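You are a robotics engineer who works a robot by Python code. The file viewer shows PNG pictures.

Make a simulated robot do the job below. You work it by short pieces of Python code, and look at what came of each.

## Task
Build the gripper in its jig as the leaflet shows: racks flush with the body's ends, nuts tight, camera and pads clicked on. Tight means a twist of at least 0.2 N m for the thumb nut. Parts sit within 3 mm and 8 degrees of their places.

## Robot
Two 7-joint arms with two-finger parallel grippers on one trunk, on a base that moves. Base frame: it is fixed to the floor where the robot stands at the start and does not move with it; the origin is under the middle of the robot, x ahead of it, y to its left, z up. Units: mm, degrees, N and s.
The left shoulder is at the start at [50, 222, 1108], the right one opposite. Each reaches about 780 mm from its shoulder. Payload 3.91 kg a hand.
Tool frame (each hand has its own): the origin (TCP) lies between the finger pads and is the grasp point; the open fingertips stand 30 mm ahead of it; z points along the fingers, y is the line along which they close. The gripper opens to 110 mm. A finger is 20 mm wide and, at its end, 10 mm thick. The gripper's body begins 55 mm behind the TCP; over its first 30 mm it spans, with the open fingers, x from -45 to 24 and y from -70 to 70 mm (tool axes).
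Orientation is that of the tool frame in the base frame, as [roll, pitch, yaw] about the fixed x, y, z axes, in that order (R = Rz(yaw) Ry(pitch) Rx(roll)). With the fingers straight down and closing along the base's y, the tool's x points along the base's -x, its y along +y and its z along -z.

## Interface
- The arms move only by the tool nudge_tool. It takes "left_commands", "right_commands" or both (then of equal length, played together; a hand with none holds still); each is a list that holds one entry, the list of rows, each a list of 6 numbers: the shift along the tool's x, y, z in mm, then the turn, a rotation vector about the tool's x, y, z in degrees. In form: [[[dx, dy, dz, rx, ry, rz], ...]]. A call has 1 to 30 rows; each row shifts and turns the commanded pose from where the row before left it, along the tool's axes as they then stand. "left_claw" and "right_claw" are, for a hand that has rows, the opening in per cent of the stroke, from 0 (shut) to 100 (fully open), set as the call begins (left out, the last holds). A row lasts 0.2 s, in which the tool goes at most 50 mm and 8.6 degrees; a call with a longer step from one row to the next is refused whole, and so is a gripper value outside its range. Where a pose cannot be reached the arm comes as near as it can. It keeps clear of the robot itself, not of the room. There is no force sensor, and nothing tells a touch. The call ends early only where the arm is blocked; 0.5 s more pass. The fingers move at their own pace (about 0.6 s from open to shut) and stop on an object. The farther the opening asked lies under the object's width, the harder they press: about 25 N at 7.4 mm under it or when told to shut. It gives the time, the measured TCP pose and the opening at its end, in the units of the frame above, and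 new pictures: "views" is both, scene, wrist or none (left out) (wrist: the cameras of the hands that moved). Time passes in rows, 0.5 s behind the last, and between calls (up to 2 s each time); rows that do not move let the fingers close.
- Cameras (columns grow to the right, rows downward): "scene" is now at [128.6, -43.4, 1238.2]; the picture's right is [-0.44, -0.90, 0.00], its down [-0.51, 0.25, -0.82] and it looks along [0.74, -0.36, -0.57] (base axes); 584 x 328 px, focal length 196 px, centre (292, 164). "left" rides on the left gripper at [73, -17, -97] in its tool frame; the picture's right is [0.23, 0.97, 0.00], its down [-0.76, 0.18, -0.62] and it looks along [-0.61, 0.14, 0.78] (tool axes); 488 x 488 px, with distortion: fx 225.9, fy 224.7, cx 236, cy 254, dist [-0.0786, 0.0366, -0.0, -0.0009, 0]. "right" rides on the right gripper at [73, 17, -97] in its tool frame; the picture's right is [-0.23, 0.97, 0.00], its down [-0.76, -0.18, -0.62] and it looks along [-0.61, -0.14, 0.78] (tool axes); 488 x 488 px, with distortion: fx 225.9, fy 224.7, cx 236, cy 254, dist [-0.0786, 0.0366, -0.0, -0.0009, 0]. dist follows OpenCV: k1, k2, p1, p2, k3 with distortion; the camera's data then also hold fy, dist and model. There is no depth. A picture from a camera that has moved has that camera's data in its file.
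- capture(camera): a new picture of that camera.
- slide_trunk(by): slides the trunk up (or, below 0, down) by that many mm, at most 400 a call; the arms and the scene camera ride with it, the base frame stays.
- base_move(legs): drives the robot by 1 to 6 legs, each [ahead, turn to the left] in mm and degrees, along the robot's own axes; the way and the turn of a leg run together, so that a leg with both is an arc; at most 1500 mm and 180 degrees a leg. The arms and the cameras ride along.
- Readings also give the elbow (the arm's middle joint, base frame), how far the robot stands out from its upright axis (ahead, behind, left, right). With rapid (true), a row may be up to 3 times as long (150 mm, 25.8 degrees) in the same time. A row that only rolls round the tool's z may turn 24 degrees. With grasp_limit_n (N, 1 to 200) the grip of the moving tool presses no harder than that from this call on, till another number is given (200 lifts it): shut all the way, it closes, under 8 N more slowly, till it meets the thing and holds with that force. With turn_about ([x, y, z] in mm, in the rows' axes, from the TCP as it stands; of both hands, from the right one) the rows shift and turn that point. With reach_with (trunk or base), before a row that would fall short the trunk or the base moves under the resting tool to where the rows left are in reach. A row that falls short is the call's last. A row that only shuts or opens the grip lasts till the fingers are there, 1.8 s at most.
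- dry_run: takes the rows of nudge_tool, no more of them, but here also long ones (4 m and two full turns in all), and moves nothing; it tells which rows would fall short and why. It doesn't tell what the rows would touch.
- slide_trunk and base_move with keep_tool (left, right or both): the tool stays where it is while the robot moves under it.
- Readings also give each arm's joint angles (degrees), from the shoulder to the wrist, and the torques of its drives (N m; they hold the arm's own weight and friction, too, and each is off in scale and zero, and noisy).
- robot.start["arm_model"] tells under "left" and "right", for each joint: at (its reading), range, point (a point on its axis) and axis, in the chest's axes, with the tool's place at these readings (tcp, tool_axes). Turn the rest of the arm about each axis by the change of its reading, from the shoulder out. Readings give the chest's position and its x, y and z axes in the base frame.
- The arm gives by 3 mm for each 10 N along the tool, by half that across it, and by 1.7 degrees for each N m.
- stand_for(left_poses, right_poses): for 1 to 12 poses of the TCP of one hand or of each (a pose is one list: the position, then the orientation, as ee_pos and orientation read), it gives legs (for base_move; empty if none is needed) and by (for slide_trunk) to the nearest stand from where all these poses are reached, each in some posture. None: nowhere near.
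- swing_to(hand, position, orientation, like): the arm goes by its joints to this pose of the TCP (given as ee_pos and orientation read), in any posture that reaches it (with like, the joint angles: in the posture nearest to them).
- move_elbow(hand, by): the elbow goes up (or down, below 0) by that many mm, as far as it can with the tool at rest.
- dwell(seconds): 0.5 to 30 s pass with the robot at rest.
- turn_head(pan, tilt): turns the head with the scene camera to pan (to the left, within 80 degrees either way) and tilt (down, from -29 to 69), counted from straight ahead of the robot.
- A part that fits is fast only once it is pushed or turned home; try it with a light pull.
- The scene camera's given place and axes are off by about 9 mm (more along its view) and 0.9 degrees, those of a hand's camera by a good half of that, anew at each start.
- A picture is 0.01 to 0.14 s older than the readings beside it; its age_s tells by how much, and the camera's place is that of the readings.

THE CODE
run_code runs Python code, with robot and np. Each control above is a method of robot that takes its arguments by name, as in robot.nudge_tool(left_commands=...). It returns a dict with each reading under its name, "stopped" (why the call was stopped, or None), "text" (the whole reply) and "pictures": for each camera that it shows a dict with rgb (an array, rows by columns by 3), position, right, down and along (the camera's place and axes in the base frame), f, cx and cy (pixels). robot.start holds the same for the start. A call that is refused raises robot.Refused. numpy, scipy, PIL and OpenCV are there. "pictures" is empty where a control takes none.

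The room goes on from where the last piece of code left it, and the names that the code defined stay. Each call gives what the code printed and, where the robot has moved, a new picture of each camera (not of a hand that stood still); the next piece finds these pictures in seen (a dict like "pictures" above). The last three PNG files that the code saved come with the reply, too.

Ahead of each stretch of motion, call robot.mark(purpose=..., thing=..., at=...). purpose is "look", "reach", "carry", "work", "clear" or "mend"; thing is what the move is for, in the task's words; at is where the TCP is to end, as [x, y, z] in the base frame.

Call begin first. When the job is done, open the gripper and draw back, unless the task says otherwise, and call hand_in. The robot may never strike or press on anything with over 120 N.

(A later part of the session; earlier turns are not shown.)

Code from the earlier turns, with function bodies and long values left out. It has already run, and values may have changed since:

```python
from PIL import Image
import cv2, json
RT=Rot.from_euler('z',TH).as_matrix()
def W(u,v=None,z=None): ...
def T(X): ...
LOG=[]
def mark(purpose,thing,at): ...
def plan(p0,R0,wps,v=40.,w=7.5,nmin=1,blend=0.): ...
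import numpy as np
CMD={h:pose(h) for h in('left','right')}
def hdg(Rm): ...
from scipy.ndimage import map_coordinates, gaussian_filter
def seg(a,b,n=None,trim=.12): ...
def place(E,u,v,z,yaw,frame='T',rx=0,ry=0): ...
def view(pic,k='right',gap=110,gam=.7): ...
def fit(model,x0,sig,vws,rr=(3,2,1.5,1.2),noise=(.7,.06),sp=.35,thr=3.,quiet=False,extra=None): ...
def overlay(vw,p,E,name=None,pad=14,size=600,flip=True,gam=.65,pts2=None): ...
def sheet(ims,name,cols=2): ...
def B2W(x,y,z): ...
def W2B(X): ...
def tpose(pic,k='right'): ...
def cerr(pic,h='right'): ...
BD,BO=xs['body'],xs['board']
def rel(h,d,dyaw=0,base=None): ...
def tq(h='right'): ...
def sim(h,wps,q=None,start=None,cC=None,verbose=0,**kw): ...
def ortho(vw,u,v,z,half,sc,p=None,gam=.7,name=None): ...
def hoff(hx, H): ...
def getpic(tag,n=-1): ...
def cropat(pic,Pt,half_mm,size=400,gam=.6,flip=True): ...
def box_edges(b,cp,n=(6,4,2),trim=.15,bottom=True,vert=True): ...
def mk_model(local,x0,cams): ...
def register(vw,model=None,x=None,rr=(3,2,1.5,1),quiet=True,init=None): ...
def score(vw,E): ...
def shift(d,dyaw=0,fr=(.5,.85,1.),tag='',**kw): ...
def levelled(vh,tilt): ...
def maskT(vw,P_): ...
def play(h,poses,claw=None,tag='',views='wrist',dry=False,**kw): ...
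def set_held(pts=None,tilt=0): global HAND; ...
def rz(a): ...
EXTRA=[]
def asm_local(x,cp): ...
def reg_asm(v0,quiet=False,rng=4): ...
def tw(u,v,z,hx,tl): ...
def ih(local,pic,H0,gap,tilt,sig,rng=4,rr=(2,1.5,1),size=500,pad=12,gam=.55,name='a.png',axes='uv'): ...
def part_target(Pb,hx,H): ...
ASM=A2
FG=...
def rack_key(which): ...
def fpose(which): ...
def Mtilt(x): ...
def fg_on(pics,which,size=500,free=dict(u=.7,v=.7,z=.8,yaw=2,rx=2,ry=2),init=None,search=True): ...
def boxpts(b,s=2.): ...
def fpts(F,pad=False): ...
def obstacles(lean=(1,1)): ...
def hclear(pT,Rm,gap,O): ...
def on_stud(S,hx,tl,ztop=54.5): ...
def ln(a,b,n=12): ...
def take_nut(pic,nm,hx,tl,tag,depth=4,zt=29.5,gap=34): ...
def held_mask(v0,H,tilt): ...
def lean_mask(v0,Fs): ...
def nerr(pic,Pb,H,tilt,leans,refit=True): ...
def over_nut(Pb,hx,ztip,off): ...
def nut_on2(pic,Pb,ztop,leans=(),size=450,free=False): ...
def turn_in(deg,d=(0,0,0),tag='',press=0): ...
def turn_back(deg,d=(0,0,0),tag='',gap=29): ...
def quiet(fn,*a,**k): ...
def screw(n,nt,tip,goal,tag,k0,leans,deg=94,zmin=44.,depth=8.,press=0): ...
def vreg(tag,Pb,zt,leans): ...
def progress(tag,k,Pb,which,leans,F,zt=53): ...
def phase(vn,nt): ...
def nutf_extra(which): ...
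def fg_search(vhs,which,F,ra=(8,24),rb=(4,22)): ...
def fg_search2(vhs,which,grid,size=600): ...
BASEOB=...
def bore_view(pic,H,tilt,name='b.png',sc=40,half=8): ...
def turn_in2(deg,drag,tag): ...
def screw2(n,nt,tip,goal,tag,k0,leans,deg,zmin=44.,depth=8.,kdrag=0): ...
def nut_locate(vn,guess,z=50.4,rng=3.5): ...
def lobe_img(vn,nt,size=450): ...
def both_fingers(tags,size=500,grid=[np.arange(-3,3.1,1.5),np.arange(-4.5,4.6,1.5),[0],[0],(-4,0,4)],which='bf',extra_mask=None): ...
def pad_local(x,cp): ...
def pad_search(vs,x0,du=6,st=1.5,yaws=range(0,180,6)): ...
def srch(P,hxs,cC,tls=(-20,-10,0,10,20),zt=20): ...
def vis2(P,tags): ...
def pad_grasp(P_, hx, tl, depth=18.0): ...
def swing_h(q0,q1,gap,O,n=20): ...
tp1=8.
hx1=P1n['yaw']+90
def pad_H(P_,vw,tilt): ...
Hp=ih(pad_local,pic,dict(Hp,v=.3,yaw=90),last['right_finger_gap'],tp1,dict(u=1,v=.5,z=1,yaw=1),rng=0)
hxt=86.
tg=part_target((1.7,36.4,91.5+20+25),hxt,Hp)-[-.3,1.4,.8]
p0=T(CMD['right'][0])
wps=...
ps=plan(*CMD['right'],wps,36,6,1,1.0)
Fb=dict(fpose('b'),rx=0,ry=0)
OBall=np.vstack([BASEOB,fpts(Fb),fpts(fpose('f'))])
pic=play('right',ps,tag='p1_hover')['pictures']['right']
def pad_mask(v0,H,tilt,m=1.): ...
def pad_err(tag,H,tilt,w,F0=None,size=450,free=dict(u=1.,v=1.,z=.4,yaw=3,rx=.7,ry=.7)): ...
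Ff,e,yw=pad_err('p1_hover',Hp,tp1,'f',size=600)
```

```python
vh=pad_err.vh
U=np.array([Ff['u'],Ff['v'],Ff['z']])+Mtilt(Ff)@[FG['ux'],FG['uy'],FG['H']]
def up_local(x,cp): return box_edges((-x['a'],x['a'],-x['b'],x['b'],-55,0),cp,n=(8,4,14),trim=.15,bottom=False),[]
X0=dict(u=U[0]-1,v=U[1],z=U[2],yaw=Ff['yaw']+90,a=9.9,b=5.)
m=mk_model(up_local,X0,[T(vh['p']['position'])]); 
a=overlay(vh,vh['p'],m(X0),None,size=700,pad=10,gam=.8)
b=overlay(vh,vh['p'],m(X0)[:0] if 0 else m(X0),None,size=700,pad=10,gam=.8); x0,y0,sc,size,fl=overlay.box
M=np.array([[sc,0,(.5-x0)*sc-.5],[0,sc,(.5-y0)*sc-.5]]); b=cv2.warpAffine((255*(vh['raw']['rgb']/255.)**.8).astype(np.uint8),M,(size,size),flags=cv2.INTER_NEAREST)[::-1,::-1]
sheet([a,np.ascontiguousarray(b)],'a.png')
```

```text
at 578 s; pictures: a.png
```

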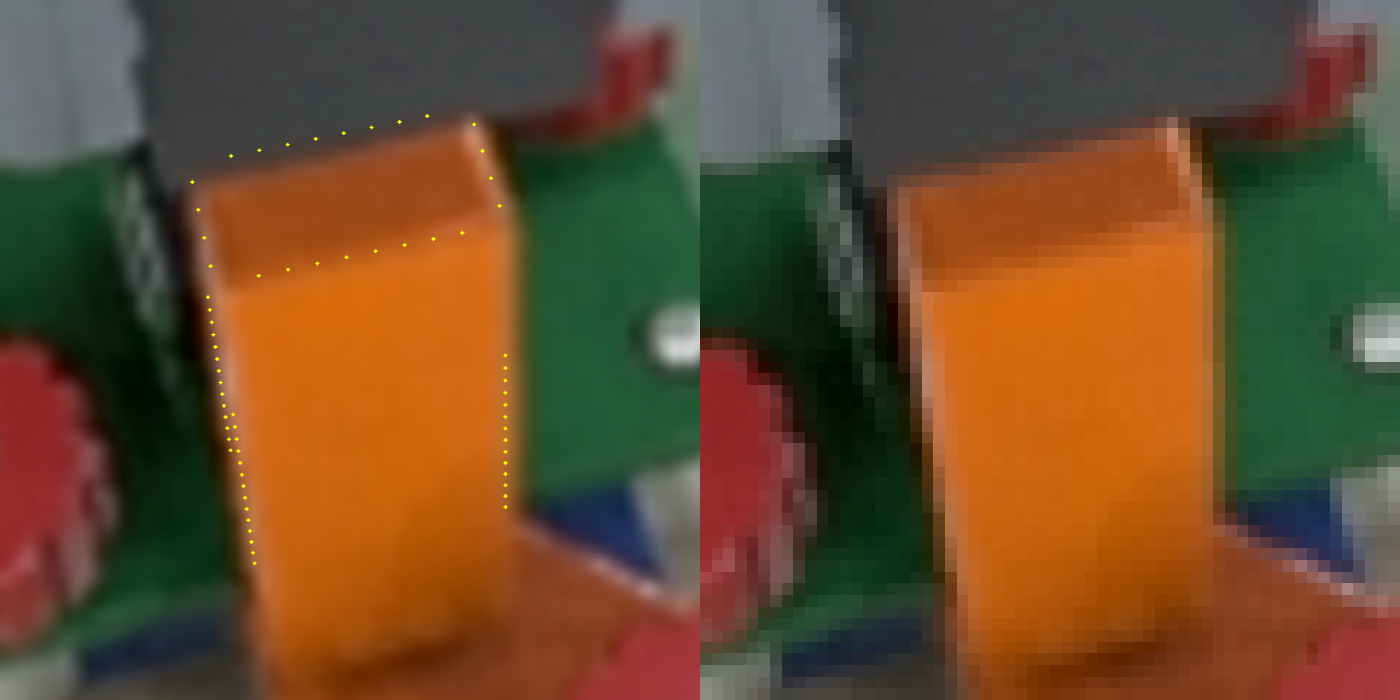

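```python
def up_edges(x,cp):
    a,b=x['a'],x['b']; s=np.sign(cp[1]); E=[seg([-a,s*b,0],[a,s*b,0],10,.15)]
    for xx in(-a,a):
        E.append(seg([xx,-b,0],[xx,b,0],5,.15))
        yy=-s*b if cp[0]*np.sign(xx)>a else s*b
        E.append(seg([xx,yy,-2],[xx,yy,-x.get('L',40)],14,.02))
    return np.vstack(E),[]
def up_fit(vh,X0,sig=dict(u=1,v=1,yaw=1.,a=.4),size=600):
    vv=dict(vh,im=gaussian_filter(255*(vh['raw']['rgb']/255.)**1.,(.45,.45,0)))
    m=mk_model(up_edges,X0,[T(vh['p']['position'])]); x=fit(m,X0,sig,[vv],noise=None,rr=(1.5,1.2,1)); up_fit.img=overlay(vh,vh['p'],m(x),None,size=size,pad=14,gam=.8); return x
Xf=up_fit(vh,dict(X0,u=X0['u']-.3,v=X0['v']+.4)); print(W2B(W(Xf['u'],Xf['v'],Xf['z'])).round(2))
# pad's lower edge with the same settings
tp,Rl=levelled(vh,tp1); bot=tp+Rl@[Hp['u'],Hp['v'],Hp['z']-25]; print('move by',(np.array([Xf['u'],Xf['v'],Xf['z']])-bot).round(2))
sheet([up_fit.img],'a.png',1)
# in-hand check from the picture before closing and after
for t,g_ in(('p1_at',44),('p1_grip',26.5),('p1_hover',26.5)):
    for gm in(.55,1.):
        x=ih(pad_local,getpic(t),dict(Hp,z=-15.5),g_,tp1,dict(u=1,v=.5 if g_>30 else 0,yaw=.5,h=.01),rng=0,gam=gm,name=None)
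```

```text
u=126.70(0.07) v=46.08(0.13) yaw=-4.61(0.87) a=10.41(0.07)
  n/med [(41, 0.11)] 
[ 1.4 37.  91.6]
move by [  0.3  -1.3 -18.4]
u=-5.66(0.08) v=0.64(0.06) yaw=90.68(0.32) h=25.00(0.01)
  n/med [(46, 0.2)] 
u=-5.67(0.08) v=0.63(0.06) yaw=90.82(0.32) h=25.00(0.01)
  n/med [(45, 0.16)] 
u=-6.07(0.08) yaw=90.23(0.42) h=25.00(0.01)
  n/med [(16, 0.11)] 
u=-6.09(0.08) yaw=90.27(0.42) h=25.00(0.01)
  n/med [(16, 0.08)] 
u=-6.14(0.09) yaw=89.85(0.43) h=25.00(0.01)
  n/med [(21, 0.3)] 
u=-6.06(0.08) yaw=90.13(0.42) h=25.00(0.01)
  n/med [(20, 0.19)]
at 578 s; pictures: a.png
```

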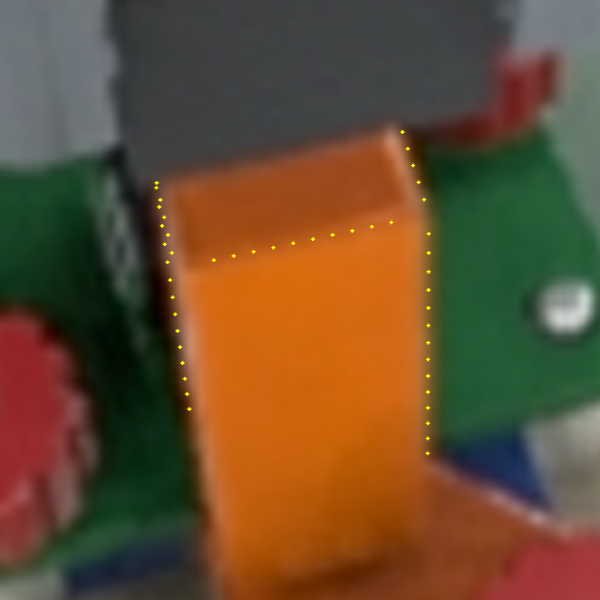

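```python
Hp.update(u=-6.2,z=-15.7)
pic=shift([.3,-1.4,-15],-.6,fr=(.4,.8,1.),tag='p1_s1'); cerr(pic); tq()
def pad_err2(tag,H,tilt,X0,size=600,sig=dict(u=1,v=1,yaw=.5),refit=True):
    e_=[e for e in LOG if e['tag']==tag and e['cam']=='right'][-1]; gap=e_['r']['right_finger_gap']; v0=view(e_['p'],gap=gap)
    if refit: H=quiet(ih,pad_local,e_['p'],H,gap,tilt,dict(u=.5,z=.15),rng=0,size=size,name=None)
    pad_mask(v0,H,tilt,.3); m0=v0['m'].copy()
    vh=reg_asm(lean_mask(v0,[dict(fpose(k),rx=0,ry=0) for k in 'bf']),quiet=True); vh=dict(vh,m=m0)
    X=up_fit(vh,X0,sig,size); U=np.array([X['u'],X['v'],X['z']])
    tp,Rl=levelled(vh,tilt); bot=tp+Rl@[H['u'],H['v'],H['z']-25]; yw=(np.degrees(np.arctan2(Rl[1,0],Rl[0,0]))+H['yaw']-X['yaw']+90)%180-90
    print('top',W2B(W(*U)).round(2).tolist(),'pad bottom',W2B(W(*bot)).round(2).tolist(),'move by',(U-bot)[:2].round(2).tolist(),'gap',round(bot[2]-U[2],2),'yaw err',round(yw,2),'lean',np.degrees(Rl[:2,2]).round(2).tolist(),'tcp-cmd',(tp-T(CMD['right'][0])).round(2).tolist(),'H',round(H['u'],2),round(H['z'],2))
    sheet([up_fit.img,ih.img if ih.img.shape[0]==size else up_fit.img],'a.png'); pad_err2.vh=vh; return X,U-bot,yw
X,e,yw=pad_err2('p1_s1',Hp,tp1,Xf)
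```

```text
right t=578.4 T=[ 127.6   49.5 1020.5] err=[-0.8  0.7  0.4] rot=[0.  0.1 0.3] gap=26.5 elbow=[ 340.4  -87.3 1322.2] q=[-30, 113, 0, 78, 126, -69, -123] stop=None
  true-cmd [0.08, 1.56, -0.46] [-0.23, 0.02, 0.31]
  torques [7.85, 15.07, 3.92, -1.89, 0.07, -0.06, -0.01]
u=126.70(0.17) v=45.32(0.53) yaw=-4.70(0.49)
  n/med [(21, 0.06)] 
top [1.35, 36.29, 91.59] pad bottom [2.22, 37.14, 95.98] move by [-0.87, -0.85] gap 4.39 yaw err 0.16 lean [0.02, 0.23] tcp-cmd [0.0, 3.84, 0.24] H -6.34 -15.78
at 578 s; pictures: scene, right, a.png
```

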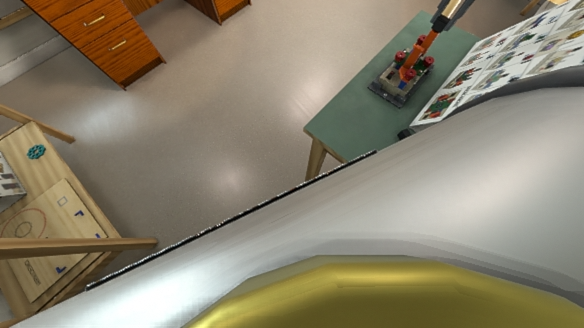

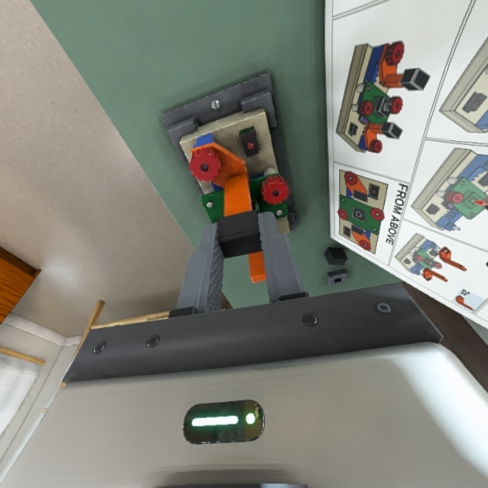

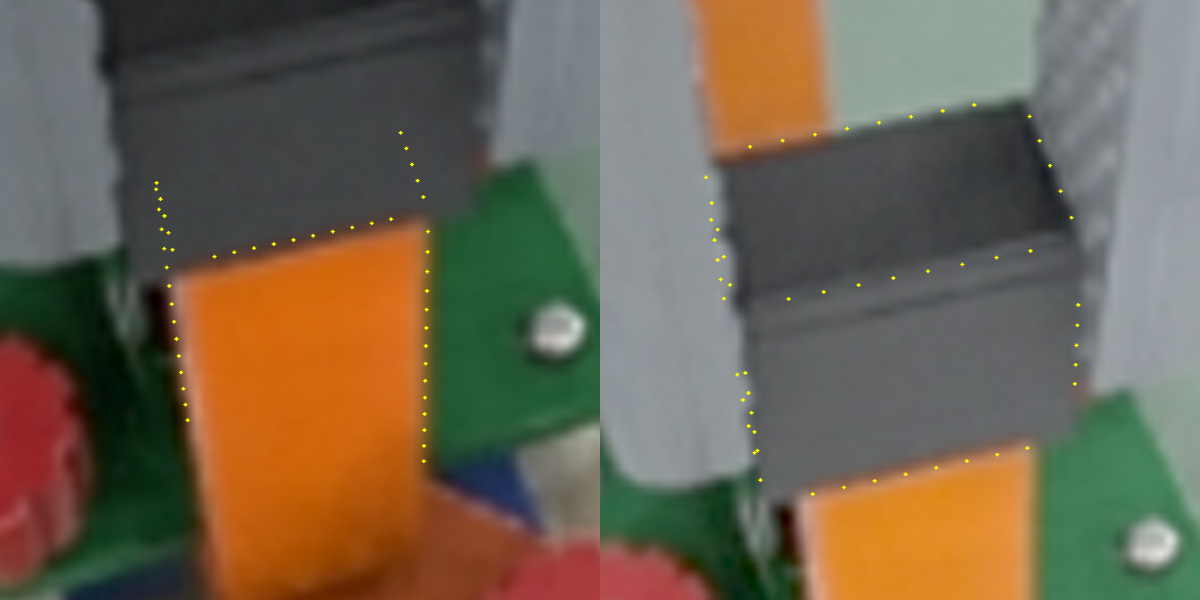

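```python
ps=[rel('right',[-.85,-.1,-1.5]),rel('right',[-.85,-.1,-4]),rel('right',[-.85,-.1,-6]),rel('right',[-.85,-.1,-7.5])]
pic=play('right',ps,tag='p1_in1')['pictures']['right']; cerr(pic); tq()
X,e,yw=pad_err2('p1_in1',Hp,tp1,dict(Xf),sig=dict(u=1))
```

```text
right t=579.7 T=[ 126.8   48.3 1013.5] err=[-0.7 -0.4  0.9] rot=[0.  0.1 0.3] gap=26.5 elbow=[ 338.1  -85.4 1317.6] q=[-32, 113, 1, 78, 126, -68, -123] stop=None
  true-cmd [0.36, 1.61, 0.26] [-0.23, 0.06, 0.3]
  torques [7.27, 14.83, 3.74, -1.99, 0.04, -0.06, 0.01]
u=126.31(0.07)
  n/med [(18, 0.11)] 
top [0.96, 37.04, 91.59] pad bottom [0.56, 35.89, 87.41] move by [0.4, 1.15] gap -4.18 yaw err 0.11 lean [0.06, 0.23] tcp-cmd [-0.77, 2.77, -0.85] H -6.42 -15.76
at 580 s; pictures: scene, right, a.png
```

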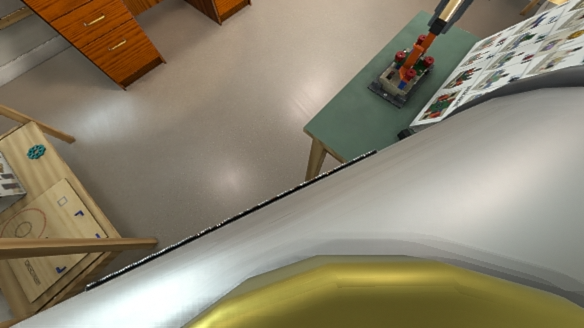

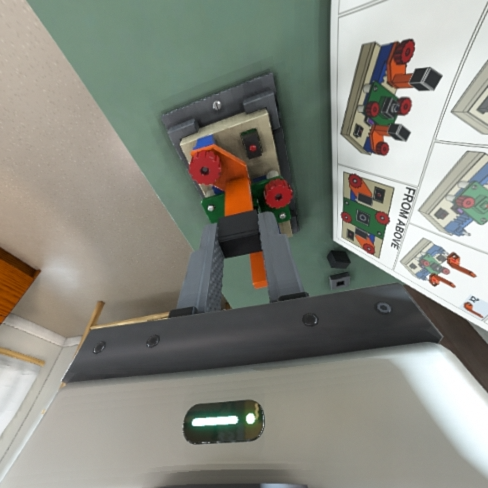

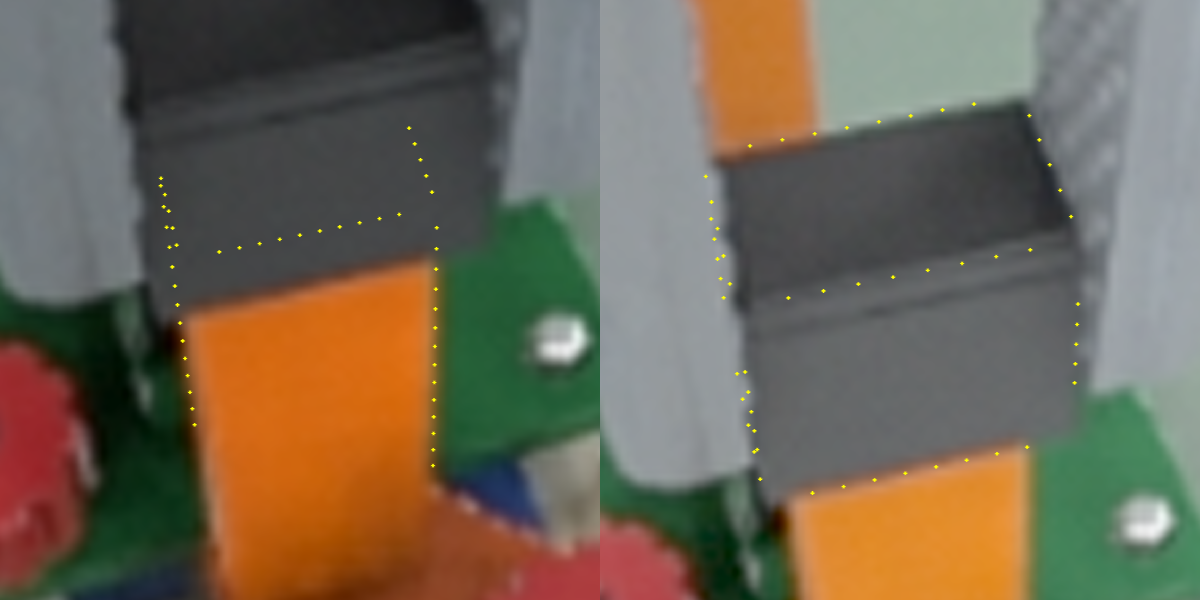

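```python
mark('work','pad',CMD['right'][0]+RT@[0,0,-26])
pic=shift([.2,.3,-14],0,fr=(.2,.45,.7,.9,1.),tag='p1_in2'); cerr(pic); tq()
X,e,yw=pad_err2('p1_in2',Hp,tp1,dict(Xf),sig=dict(u=1))
```

```text
right t=581.0 T=[128.1  49.8 999.1] err=[0.4 0.8 0.5] rot=[0.  0.1 0.3] gap=26.5 elbow=[ 332.   -83.2 1313. ] q=[-35, 113, 2, 78, 126, -66, -123] stop=None
  true-cmd [0.33, 2.17, 0.48] [-0.25, 0.02, 0.28]
  torques [7.22, 14.07, 3.76, -2.13, 0.15, 0.01, -0.05]
u=126.17(0.10)
  n/med [(9, 0.05)] 
top [0.82, 37.04, 91.59] pad bottom [0.83, 36.82, 75.5] move by [-0.01, 0.23] gap -16.1 yaw err 0.38 lean [0.02, 0.25] tcp-cmd [-0.75, 3.54, 1.15] H -6.55 -15.68
at 581 s; pictures: scene, right, a.png
```

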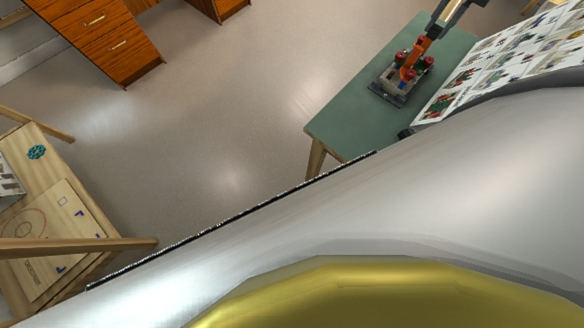

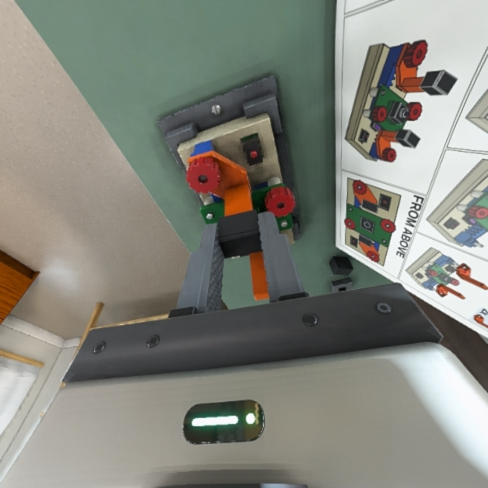

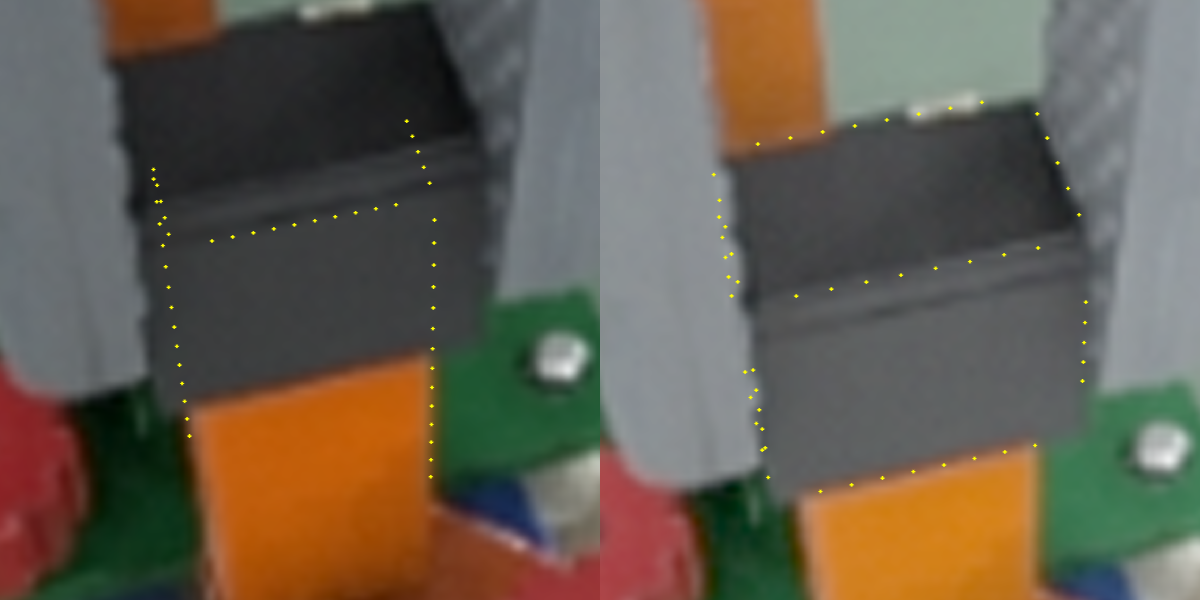

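```python
pic=shift([0,0,-10],0,fr=(.3,.55,.8,1.),tag='p1_in3'); cerr(pic); tq()
X,e,yw=pad_err2('p1_in3',Hp,tp1,dict(Xf),sig=dict(u=1))
```

```text
right t=582.0 T=[128.3  49.4 994.6] err=[0.5 0.4 6. ] rot=[-0.  -0.   0.2] gap=26.5 elbow=[ 334.6  -82.5 1312.3] q=[-37, 113, 3, 77, 126, -66, -123] stop=None
  true-cmd [-0.49, 2.52, 5.4] [0.08, 0.04, 0.04]
  torques [5.18, 9.85, 1.94, -0.93, -0.24, 0.59, -0.09]
u=127.88(0.11)
  n/med [(6, 0.01)] 
top [2.52, 37.04, 91.59] pad bottom [1.15, 33.32, 67.96] move by [1.38, 3.73] gap -23.64 yaw err -0.19 lean [0.04, -0.08] tcp-cmd [-0.38, -0.37, 3.72] H -6.38 -15.76
at 582 s; pictures: scene, right, a.png
```

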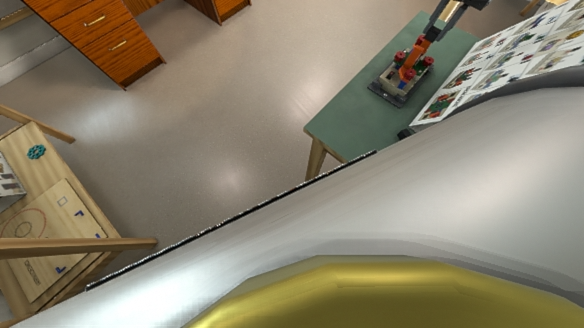

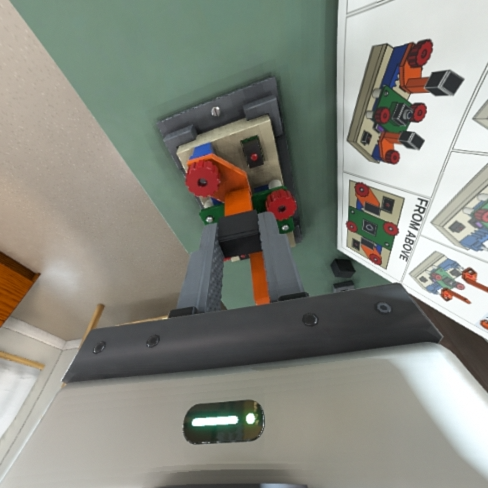

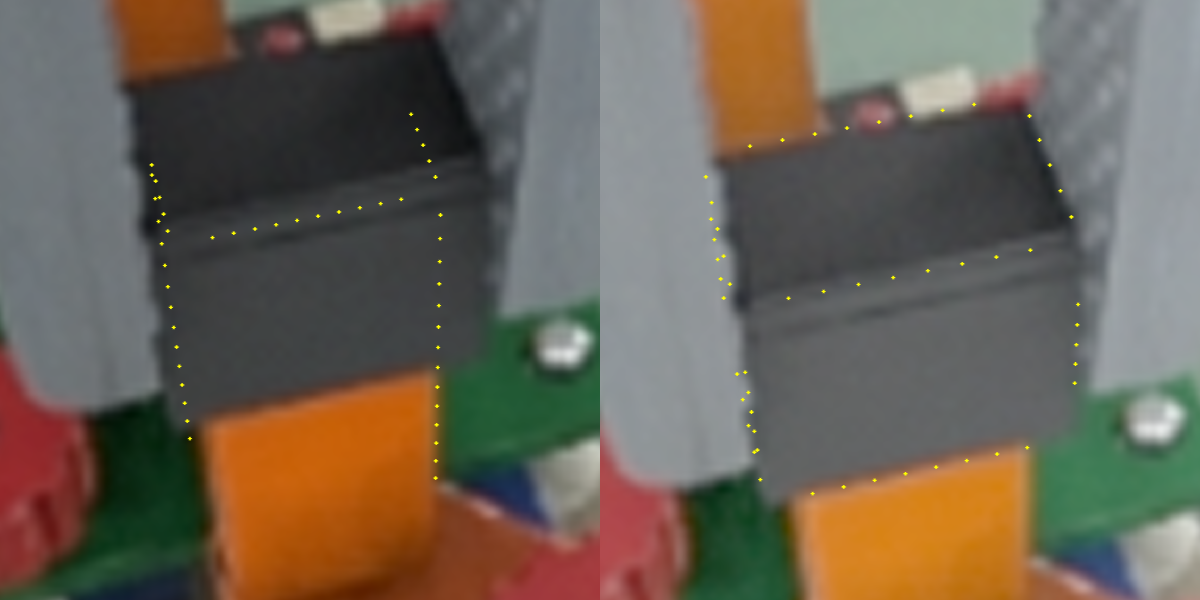

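```python
ims=[cropat(getpic(t),T(B2W(-8,55,40)),48,600) for t in ['p1_in2','p1_in3']]
sheet(ims,'a.png',2)
```

```text
at 582 s; pictures: a.png
```

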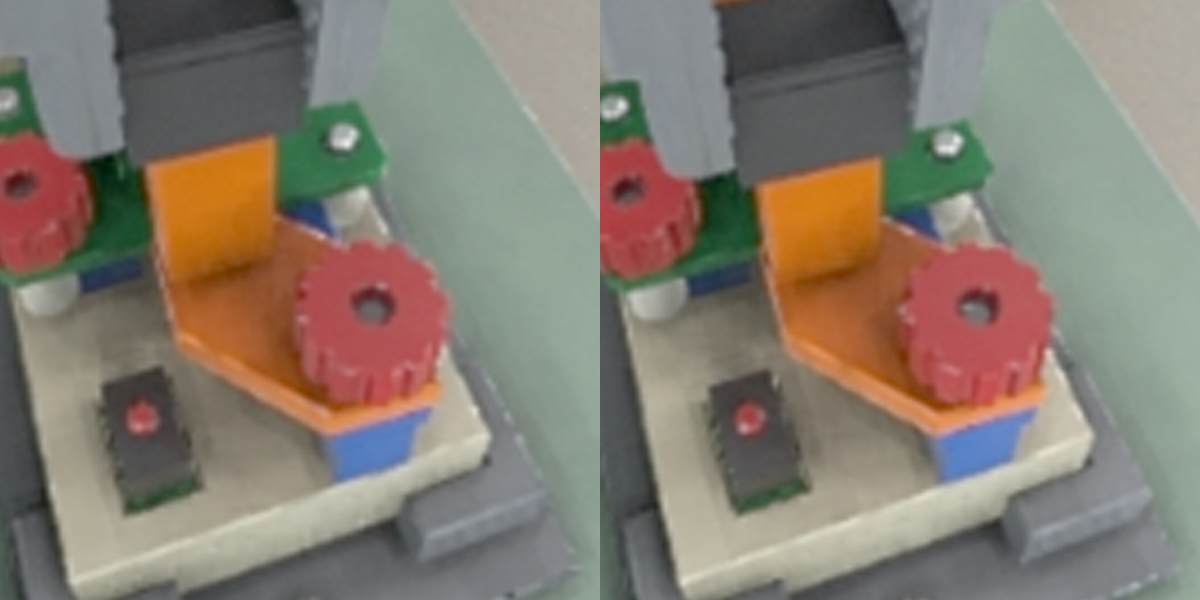

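```python
pic=shift([0,0,-5.5],0,fr=(.4,.8,1.),tag='p1_in4'); cerr(pic); tq()
H_=ih(pad_local,pic,Hp,26.5,tp1,dict(u=.5,z=.5),rng=0,name=None)
ims=[cropat(getpic(t),T(B2W(-8,55,50)),48,600) for t in ['p1_in3','p1_in4']]
sheet(ims,'a.png',2)
for t in ['p1_s1','p1_in1','p1_in2','p1_in3','p1_in4']: print(t,T(tpose(getpic(t))[0]).round(2))
```

```text
right t=582.8 T=[128.3  49.3 994.5] err=[ 0.6  0.3 11.4] rot=[0.3 0.1 0.1] gap=26.5 elbow=[ 330.8  -82.7 1309.9] q=[-37, 112, 4, 77, 126, -66, -123] stop=None
  true-cmd [-0.44, 2.52, 10.88] [0.19, 0.12, 0.05]
  torques [2.28, 7.1, 1.1, 0.75, 0.03, 0.72, -0.09]
u=-6.62(0.27) z=-15.98(0.32)
  n/med [(22, 0.26)] 
p1_s1 [ 128.5   50.4 1019.7]
p1_in1 [ 127.9   50.3 1012.9]
p1_in2 [128.1  51.2 999.1]
p1_in3 [127.2  51.5 994. ]
p1_in4 [127.3  51.5 994. ]
at 583 s; pictures: scene, a.png
```

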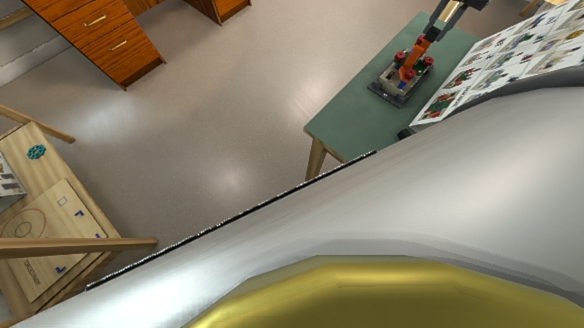

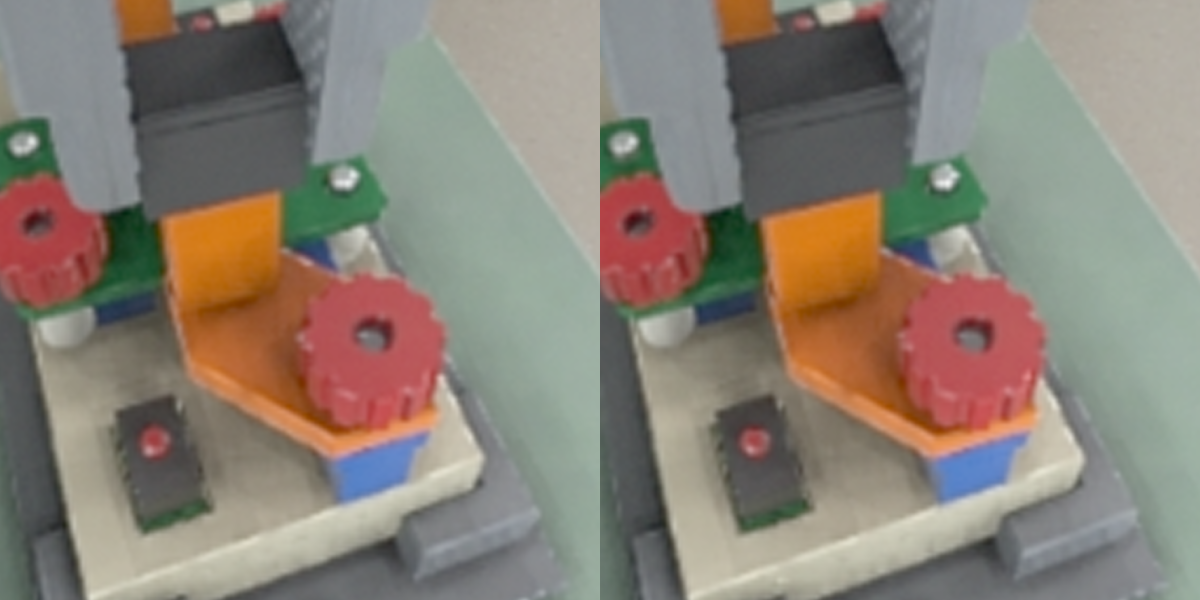

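```python
pic=shift([0,0,14.5],0,fr=(.35,.7,.9,1.),tag='p1_pull'); cerr(pic); tq()
H_=ih(pad_local,pic,Hp,26.5,tp1,dict(u=.5,z=.5),rng=0,name=None)
ims=[cropat(getpic(t),T(B2W(-8,55,50)),48,600) for t in ['p1_in4','p1_pull']]
sheet(ims,'a.png',2)
for t in ['p1_in4','p1_pull']: print(t,T(tpose(getpic(t))[0]).round(2))
```

```text
right t=583.8 T=[128.5  49.4 995. ] err=[ 0.7  0.4 -2.6] rot=[-0.  -0.1  0. ] gap=26.5 elbow=[ 336.2  -82.2 1307.7] q=[-36, 112, 3, 78, 126, -66, -122] stop=None
  true-cmd [0.57, 2.8, -2.45] [-0.0, -0.13, 0.1]
  torques [8.22, 16.28, 4.33, -2.66, 0.25, -0.06, -0.07]
u=-6.56(0.27) z=-16.02(0.31)
  n/med [(22, 0.25)] 
p1_in4 [127.3  51.5 994. ]
p1_pull [128.3  51.8 995.2]
at 584 s; pictures: scene, a.png
```

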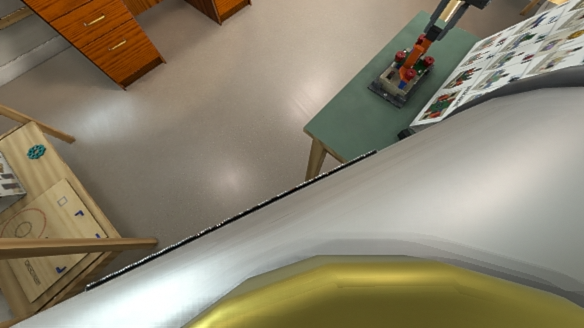

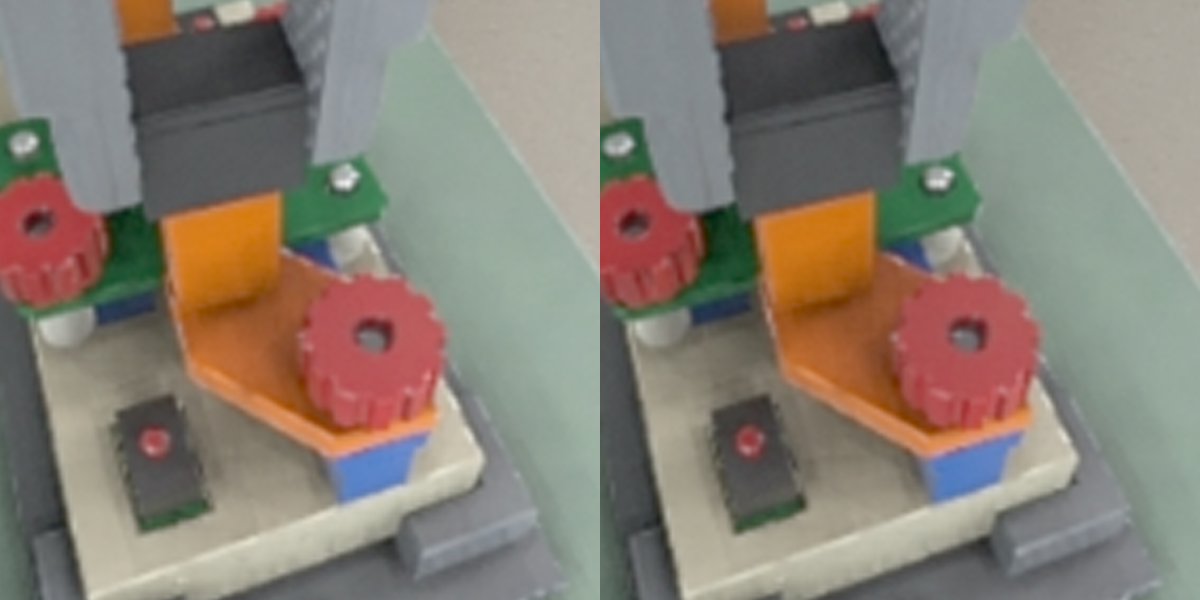

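```python
def reg_at(tag,H=None,tilt=0,init=(-.7,2.,0),quiet_=True,rr=(2,1.5,1)):
    e_=[e for e in LOG if e['tag']==tag and e['cam']=='right'][-1]; v0=view(e_['p'],gap=e_['r']['right_finger_gap'])
    if H: pad_mask(v0,H,tilt,.3)
    m0=v0['m'].copy(); lean_mask(v0,[dict(fpose(k),rx=0,ry=0) for k in 'bf'])
    m=mk_model(asm_local,ASM,[T(v0['p']['position'])]); E0=m(ASM); o=W(ASM['u'],ASM['v'],ASM['z']); El=np.c_[(E0[:,:3]-o)@RT,E0[:,3:]@RT]
    El=El[~((abs(El[:,1])>60)&(abs(El[:,0])<32)&(El[:,2]>.5))]      # no rack heads
    cp=T(v0['p']['position'])-[ASM['u'],ASM['v'],ASM['z']]; s=np.sign(cp[1])
    El=np.vstack([El,seg([-40,s*ASM['hl'],0],[-30*s if s<0 else -30,s*ASM['hl'],0],3,.1) if s>0 else seg([30,s*ASM['hl'],0],[40,s*ASM['hl'],0],3,.1),seg([-8*s,s*ASM['hl'],0],[40*s,s*ASM['hl'],0],14,.03)])
    mm=lambda x,i=0:place(El,x['u'],x['v'],x['z'],x['yaw']-ASM['yaw'])
    vh=register(v0,mm,quiet=quiet_,init=[-a for a in init],rr=rr); reg_at.E=mm(BD); return dict(vh,m=m0)
def top_view(vh,cx,cy,z=0,half=30,sc=10,racks=True):
    c=T(B2W(cx,cy,z)); im=ortho(vh,c[0],c[1],c[2],half,sc,gam=.6); im=np.ascontiguousarray(im)
    px=lambda x,y:(int(round((x-cx+half)*sc)),int(round((cy-y+half)*sc)))
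    cv2.rectangle(im,px(-42.06,76.47),px(42.06,-76.47),(0,255,255),1)
    if racks:
        cv2.rectangle(im,px(-26.7,76.4),px(-13.1,-19.1),(255,0,255),1); cv2.rectangle(im,px(26.7,-76.4),px(13.1,19.1),(255,0,255),1)
    return im
vh=reg_at('p1_pull',Hp,tp1,quiet_=False); print(register.d)
sheet([overlay(vh,vh['p'],reg_at.E,None,size=700),top_view(vh,-12,64,0,35,10)],'a.png')
k=(-16.5,65.5)
vv=maskT(dict(vh,m=vh['m'].copy()),[T(B2W(k[0]+13*np.cos(a),k[1]+13*np.sin(a),c)) for a in np.arange(12)*np.pi/6 for c in(37,51)])
F=fg_on([vv],'f',search=False,free=dict(u=1.,v=1.,z=.4,yaw=3,rx=.7,ry=.7),init=dict({k_:Ff[k_] for k_ in('u','v','z','yaw')},u=Ff['u']-.6),size=600)
print(W2B(W(F['u'],F['v'],F['z'])).round(2),F['yaw']); sheet(fg_on.imgs,'b.png',1)
tp,Rl=levelled(vh,tp1); print('pad top',W2B(W(*(tp+Rl@[Hp['u'],Hp['v'],Hp['z']]))).round(2),np.degrees(np.arctan2(Rl[1,0],Rl[0,0])))
```

```text
u=126.41(0.11) v=7.33(0.15) z=884.77(0.40) yaw=-0.08(0.10)
  n/med [(48, 0.13)] 
[ 1.1 -1.7  1.1 -0. ]
u=107.87(0.27) v=73.87(0.21) z=917.55(0.37) yaw=-91.76(0.68) rx=0.71(0.62) ry=1.48(0.33)
  n/med [(23, 0.14)] 
finger f offset [0.4, -0.98, -0.04, -1.76, 0.71, 1.48]
[-17.5  64.8  33.9] -91.76038676728129
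pad top [ 1.1 38.3 94.7] 85.54286629290613
at 584 s; pictures: a.png, b.png
```

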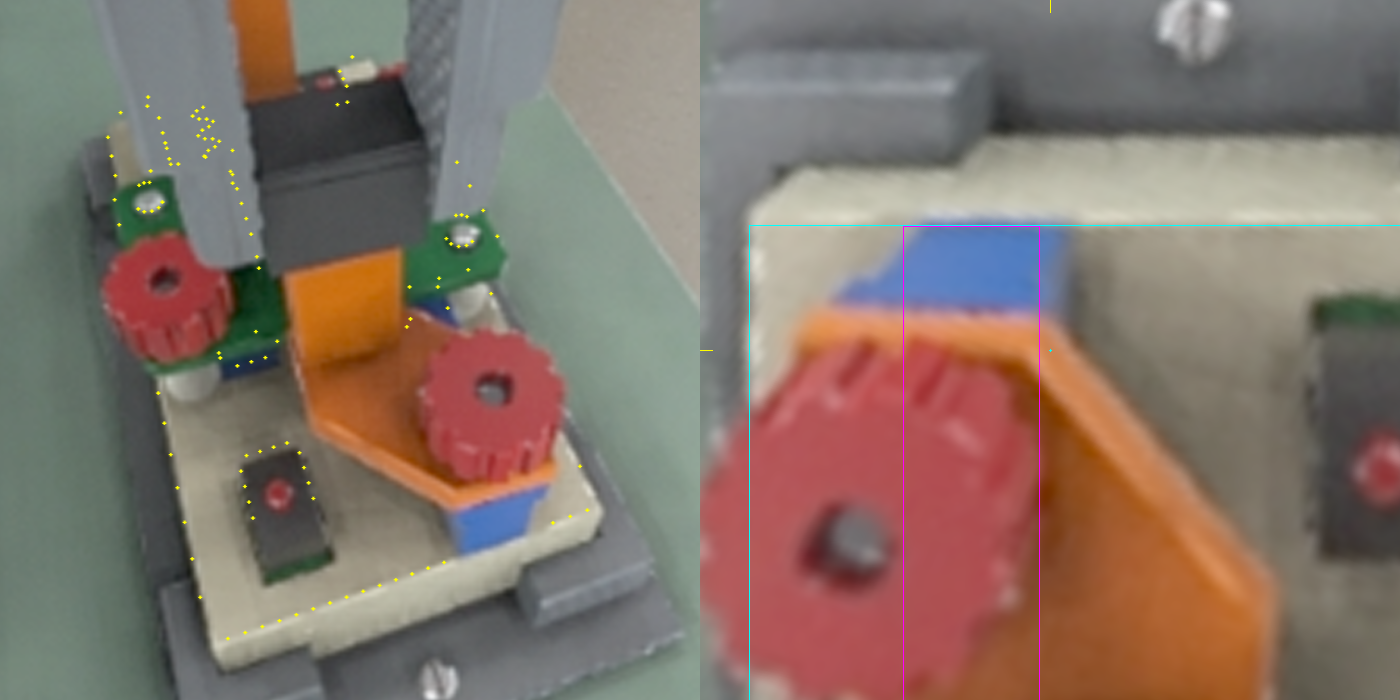

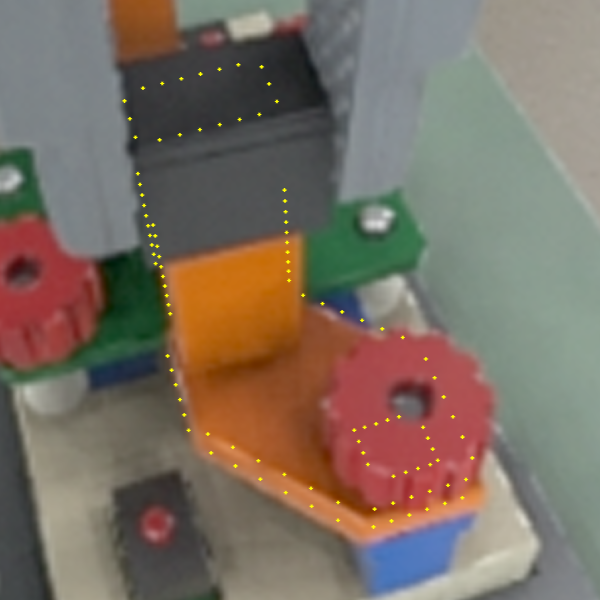

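```python
mark('work','rack',CMD['right'][0]+RT@[-1.5,.4,-3.2])
ps=[rel('right',[0,0,-3.0]),rel('right',[-.8,.2,-3.2],1.2),rel('right',[-1.5,.4,-3.2],2.3)]
pic=play('right',ps,tag='p1_al')['pictures']['right']; cerr(pic); tq()
vh=reg_at('p1_al',Hp,tp1,quiet_=False); print(register.d)
sheet([overlay(vh,vh['p'],reg_at.E,None,size=700),top_view(vh,-12,64,0,35,10)],'a.png')
tp,Rl=levelled(vh,tp1); print('pad top',W2B(W(*(tp+Rl@[Hp['u'],Hp['v'],Hp['z']]))).round(2),np.degrees(np.arctan2(Rl[1,0],Rl[0,0])))
```

```text
right t=584.7 T=[126.9  50.1 994. ] err=[ 0.7  0.7 -0.4] rot=[ 0.2 -0.  -0.1] gap=26.5 elbow=[ 332.   -80.2 1309.7] q=[-37, 112, 4, 78, 125, -66, -124] stop=None
  true-cmd [-1.63, 1.27, -0.3] [0.06, -0.03, -0.08]
  torques [6.84, 14.45, 3.46, -1.89, 0.04, -0.12, -0.09]
u=126.47(0.12) v=5.36(0.17) z=881.25(0.46) yaw=-0.07(0.11)
  n/med [(39, 0.1)] 
[ 1.1 -3.7 -2.4 -0. ]
pad top [-2.5 39.1 97.2] 87.65178335471403
at 585 s; pictures: scene, a.png
```

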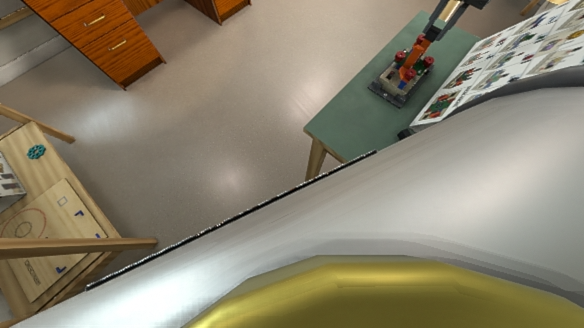

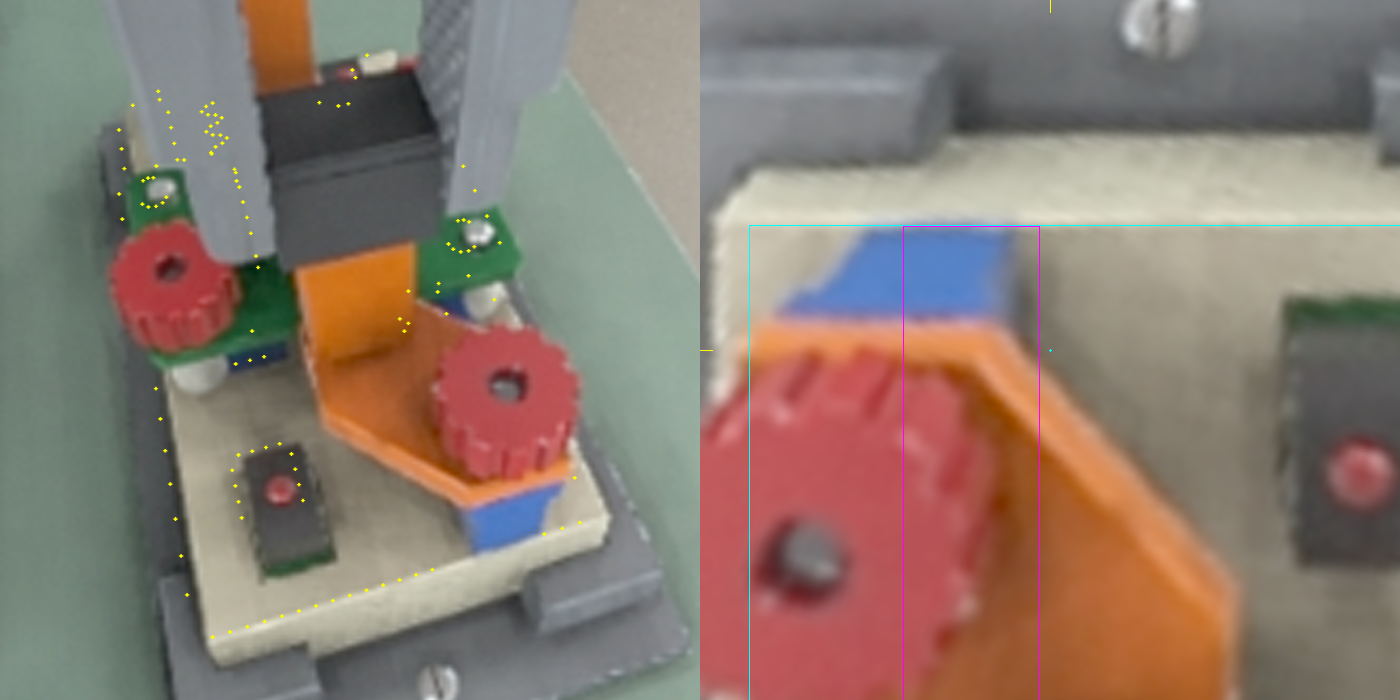

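```python
def reg_at(tag,H=None,tilt=0,init=(-.5,2.,0),quiet_=True,rr=(1.5,1.2,1),rng=3.5):
    e_=[e for e in LOG if e['tag']==tag and e['cam']=='right'][-1]; v0=view(e_['p'],gap=e_['r']['right_finger_gap'])
    if H: pad_mask(v0,H,tilt,.3)
    m0=v0['m'].copy(); lean_mask(v0,[dict(fpose(k),rx=0,ry=0) for k in 'bf'])
    for f in PADM: maskT(v0,f)
    m=mk_model(asm_local,ASM,[T(v0['p']['position'])]); E0=m(ASM); o=W(ASM['u'],ASM['v'],ASM['z']); El=np.c_[(E0[:,:3]-o)@RT,E0[:,3:]@RT]
    El=El[~((abs(El[:,1])>60)&(abs(El[:,0])<32)&(El[:,2]>.5)&(El[:,0]*El[:,1]<0))]      # no rack heads
    cp=T(v0['p']['position'])-[ASM['u'],ASM['v'],ASM['z']]; s=np.sign(cp[1])
    if abs(cp[1])>ASM['hl']+8: El=np.vstack([El,seg([-40*s,s*ASM['hl'],0],[-31*s,s*ASM['hl'],0],3,.1),seg([-8*s,s*ASM['hl'],0],[40*s,s*ASM['hl'],0],14,.03)])
    mm=lambda x,i=0:place(El,x['u'],x['v'],x['z'],x['yaw']-ASM['yaw'])
    gs=np.arange(-rng,rng+.1,.7); c=[(score(v0,mm(dict(BD,u=BD['u']-init[0]+a,v=BD['v']-init[1]+b,z=BD['z']-init[2]+d))),-init[0]+a,-init[1]+b,-init[2]+d) for a in gs for b in gs for d in(-1,0,1)]
    vh=register(v0,mm,quiet=quiet_,init=max(c)[1:],rr=rr); reg_at.E=mm(BD); return dict(vh,m=m0)
PADM=[]
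for t in ['p1_hover','p1_s1','p1_in1','p1_in2','p1_in3','p1_in4','p1_pull','p1_al']:
    vh=reg_at(t,Hp,tp1); tp,Rl=levelled(vh,tp1); print(t,register.d.round(2),'pad top',W2B(W(*(tp+Rl@[Hp['u'],Hp['v'],Hp['z']]))).round(2),round(np.degrees(np.arctan2(Rl[1,0],Rl[0,0])),1))
sheet([overlay(vh,vh['p'],reg_at.E,None,size=700),top_view(vh,-12,64,0,35,10)],'a.png')
```

```text
p1_hover [ 0.8 -2.5  0.9 -0. ] pad top [  0.9  38.2 134.9] 86.1
p1_s1 [ 0.  -1.9 -0.8 -0.1] pad top [  2.3  37.  121.2] 85.8
p1_in1 [ 1.1 -1.   0.6 -0. ] pad top [  0.6  36.  113. ] 85.7
p1_in2 [ 0.8 -2.3  0.7  0. ] pad top [ 1.1 38.2 99.2] 85.6
p1_in3 [ 0.  -1.7  0.   0. ] pad top [ 1.1 38.  94.7] 85.4
p1_in4 [-0.1 -1.6  0.3  0. ] pad top [ 1.3 38.  94.3] 85.4
p1_pull [ 1.1 -1.8  0.8  0. ] pad top [ 1.1 38.4 95. ] 85.5
p1_al [-1.  -4.1 -3.6  0.1] pad top [-0.2 39.5 98.4] 87.6
at 585 s; pictures: a.png
```

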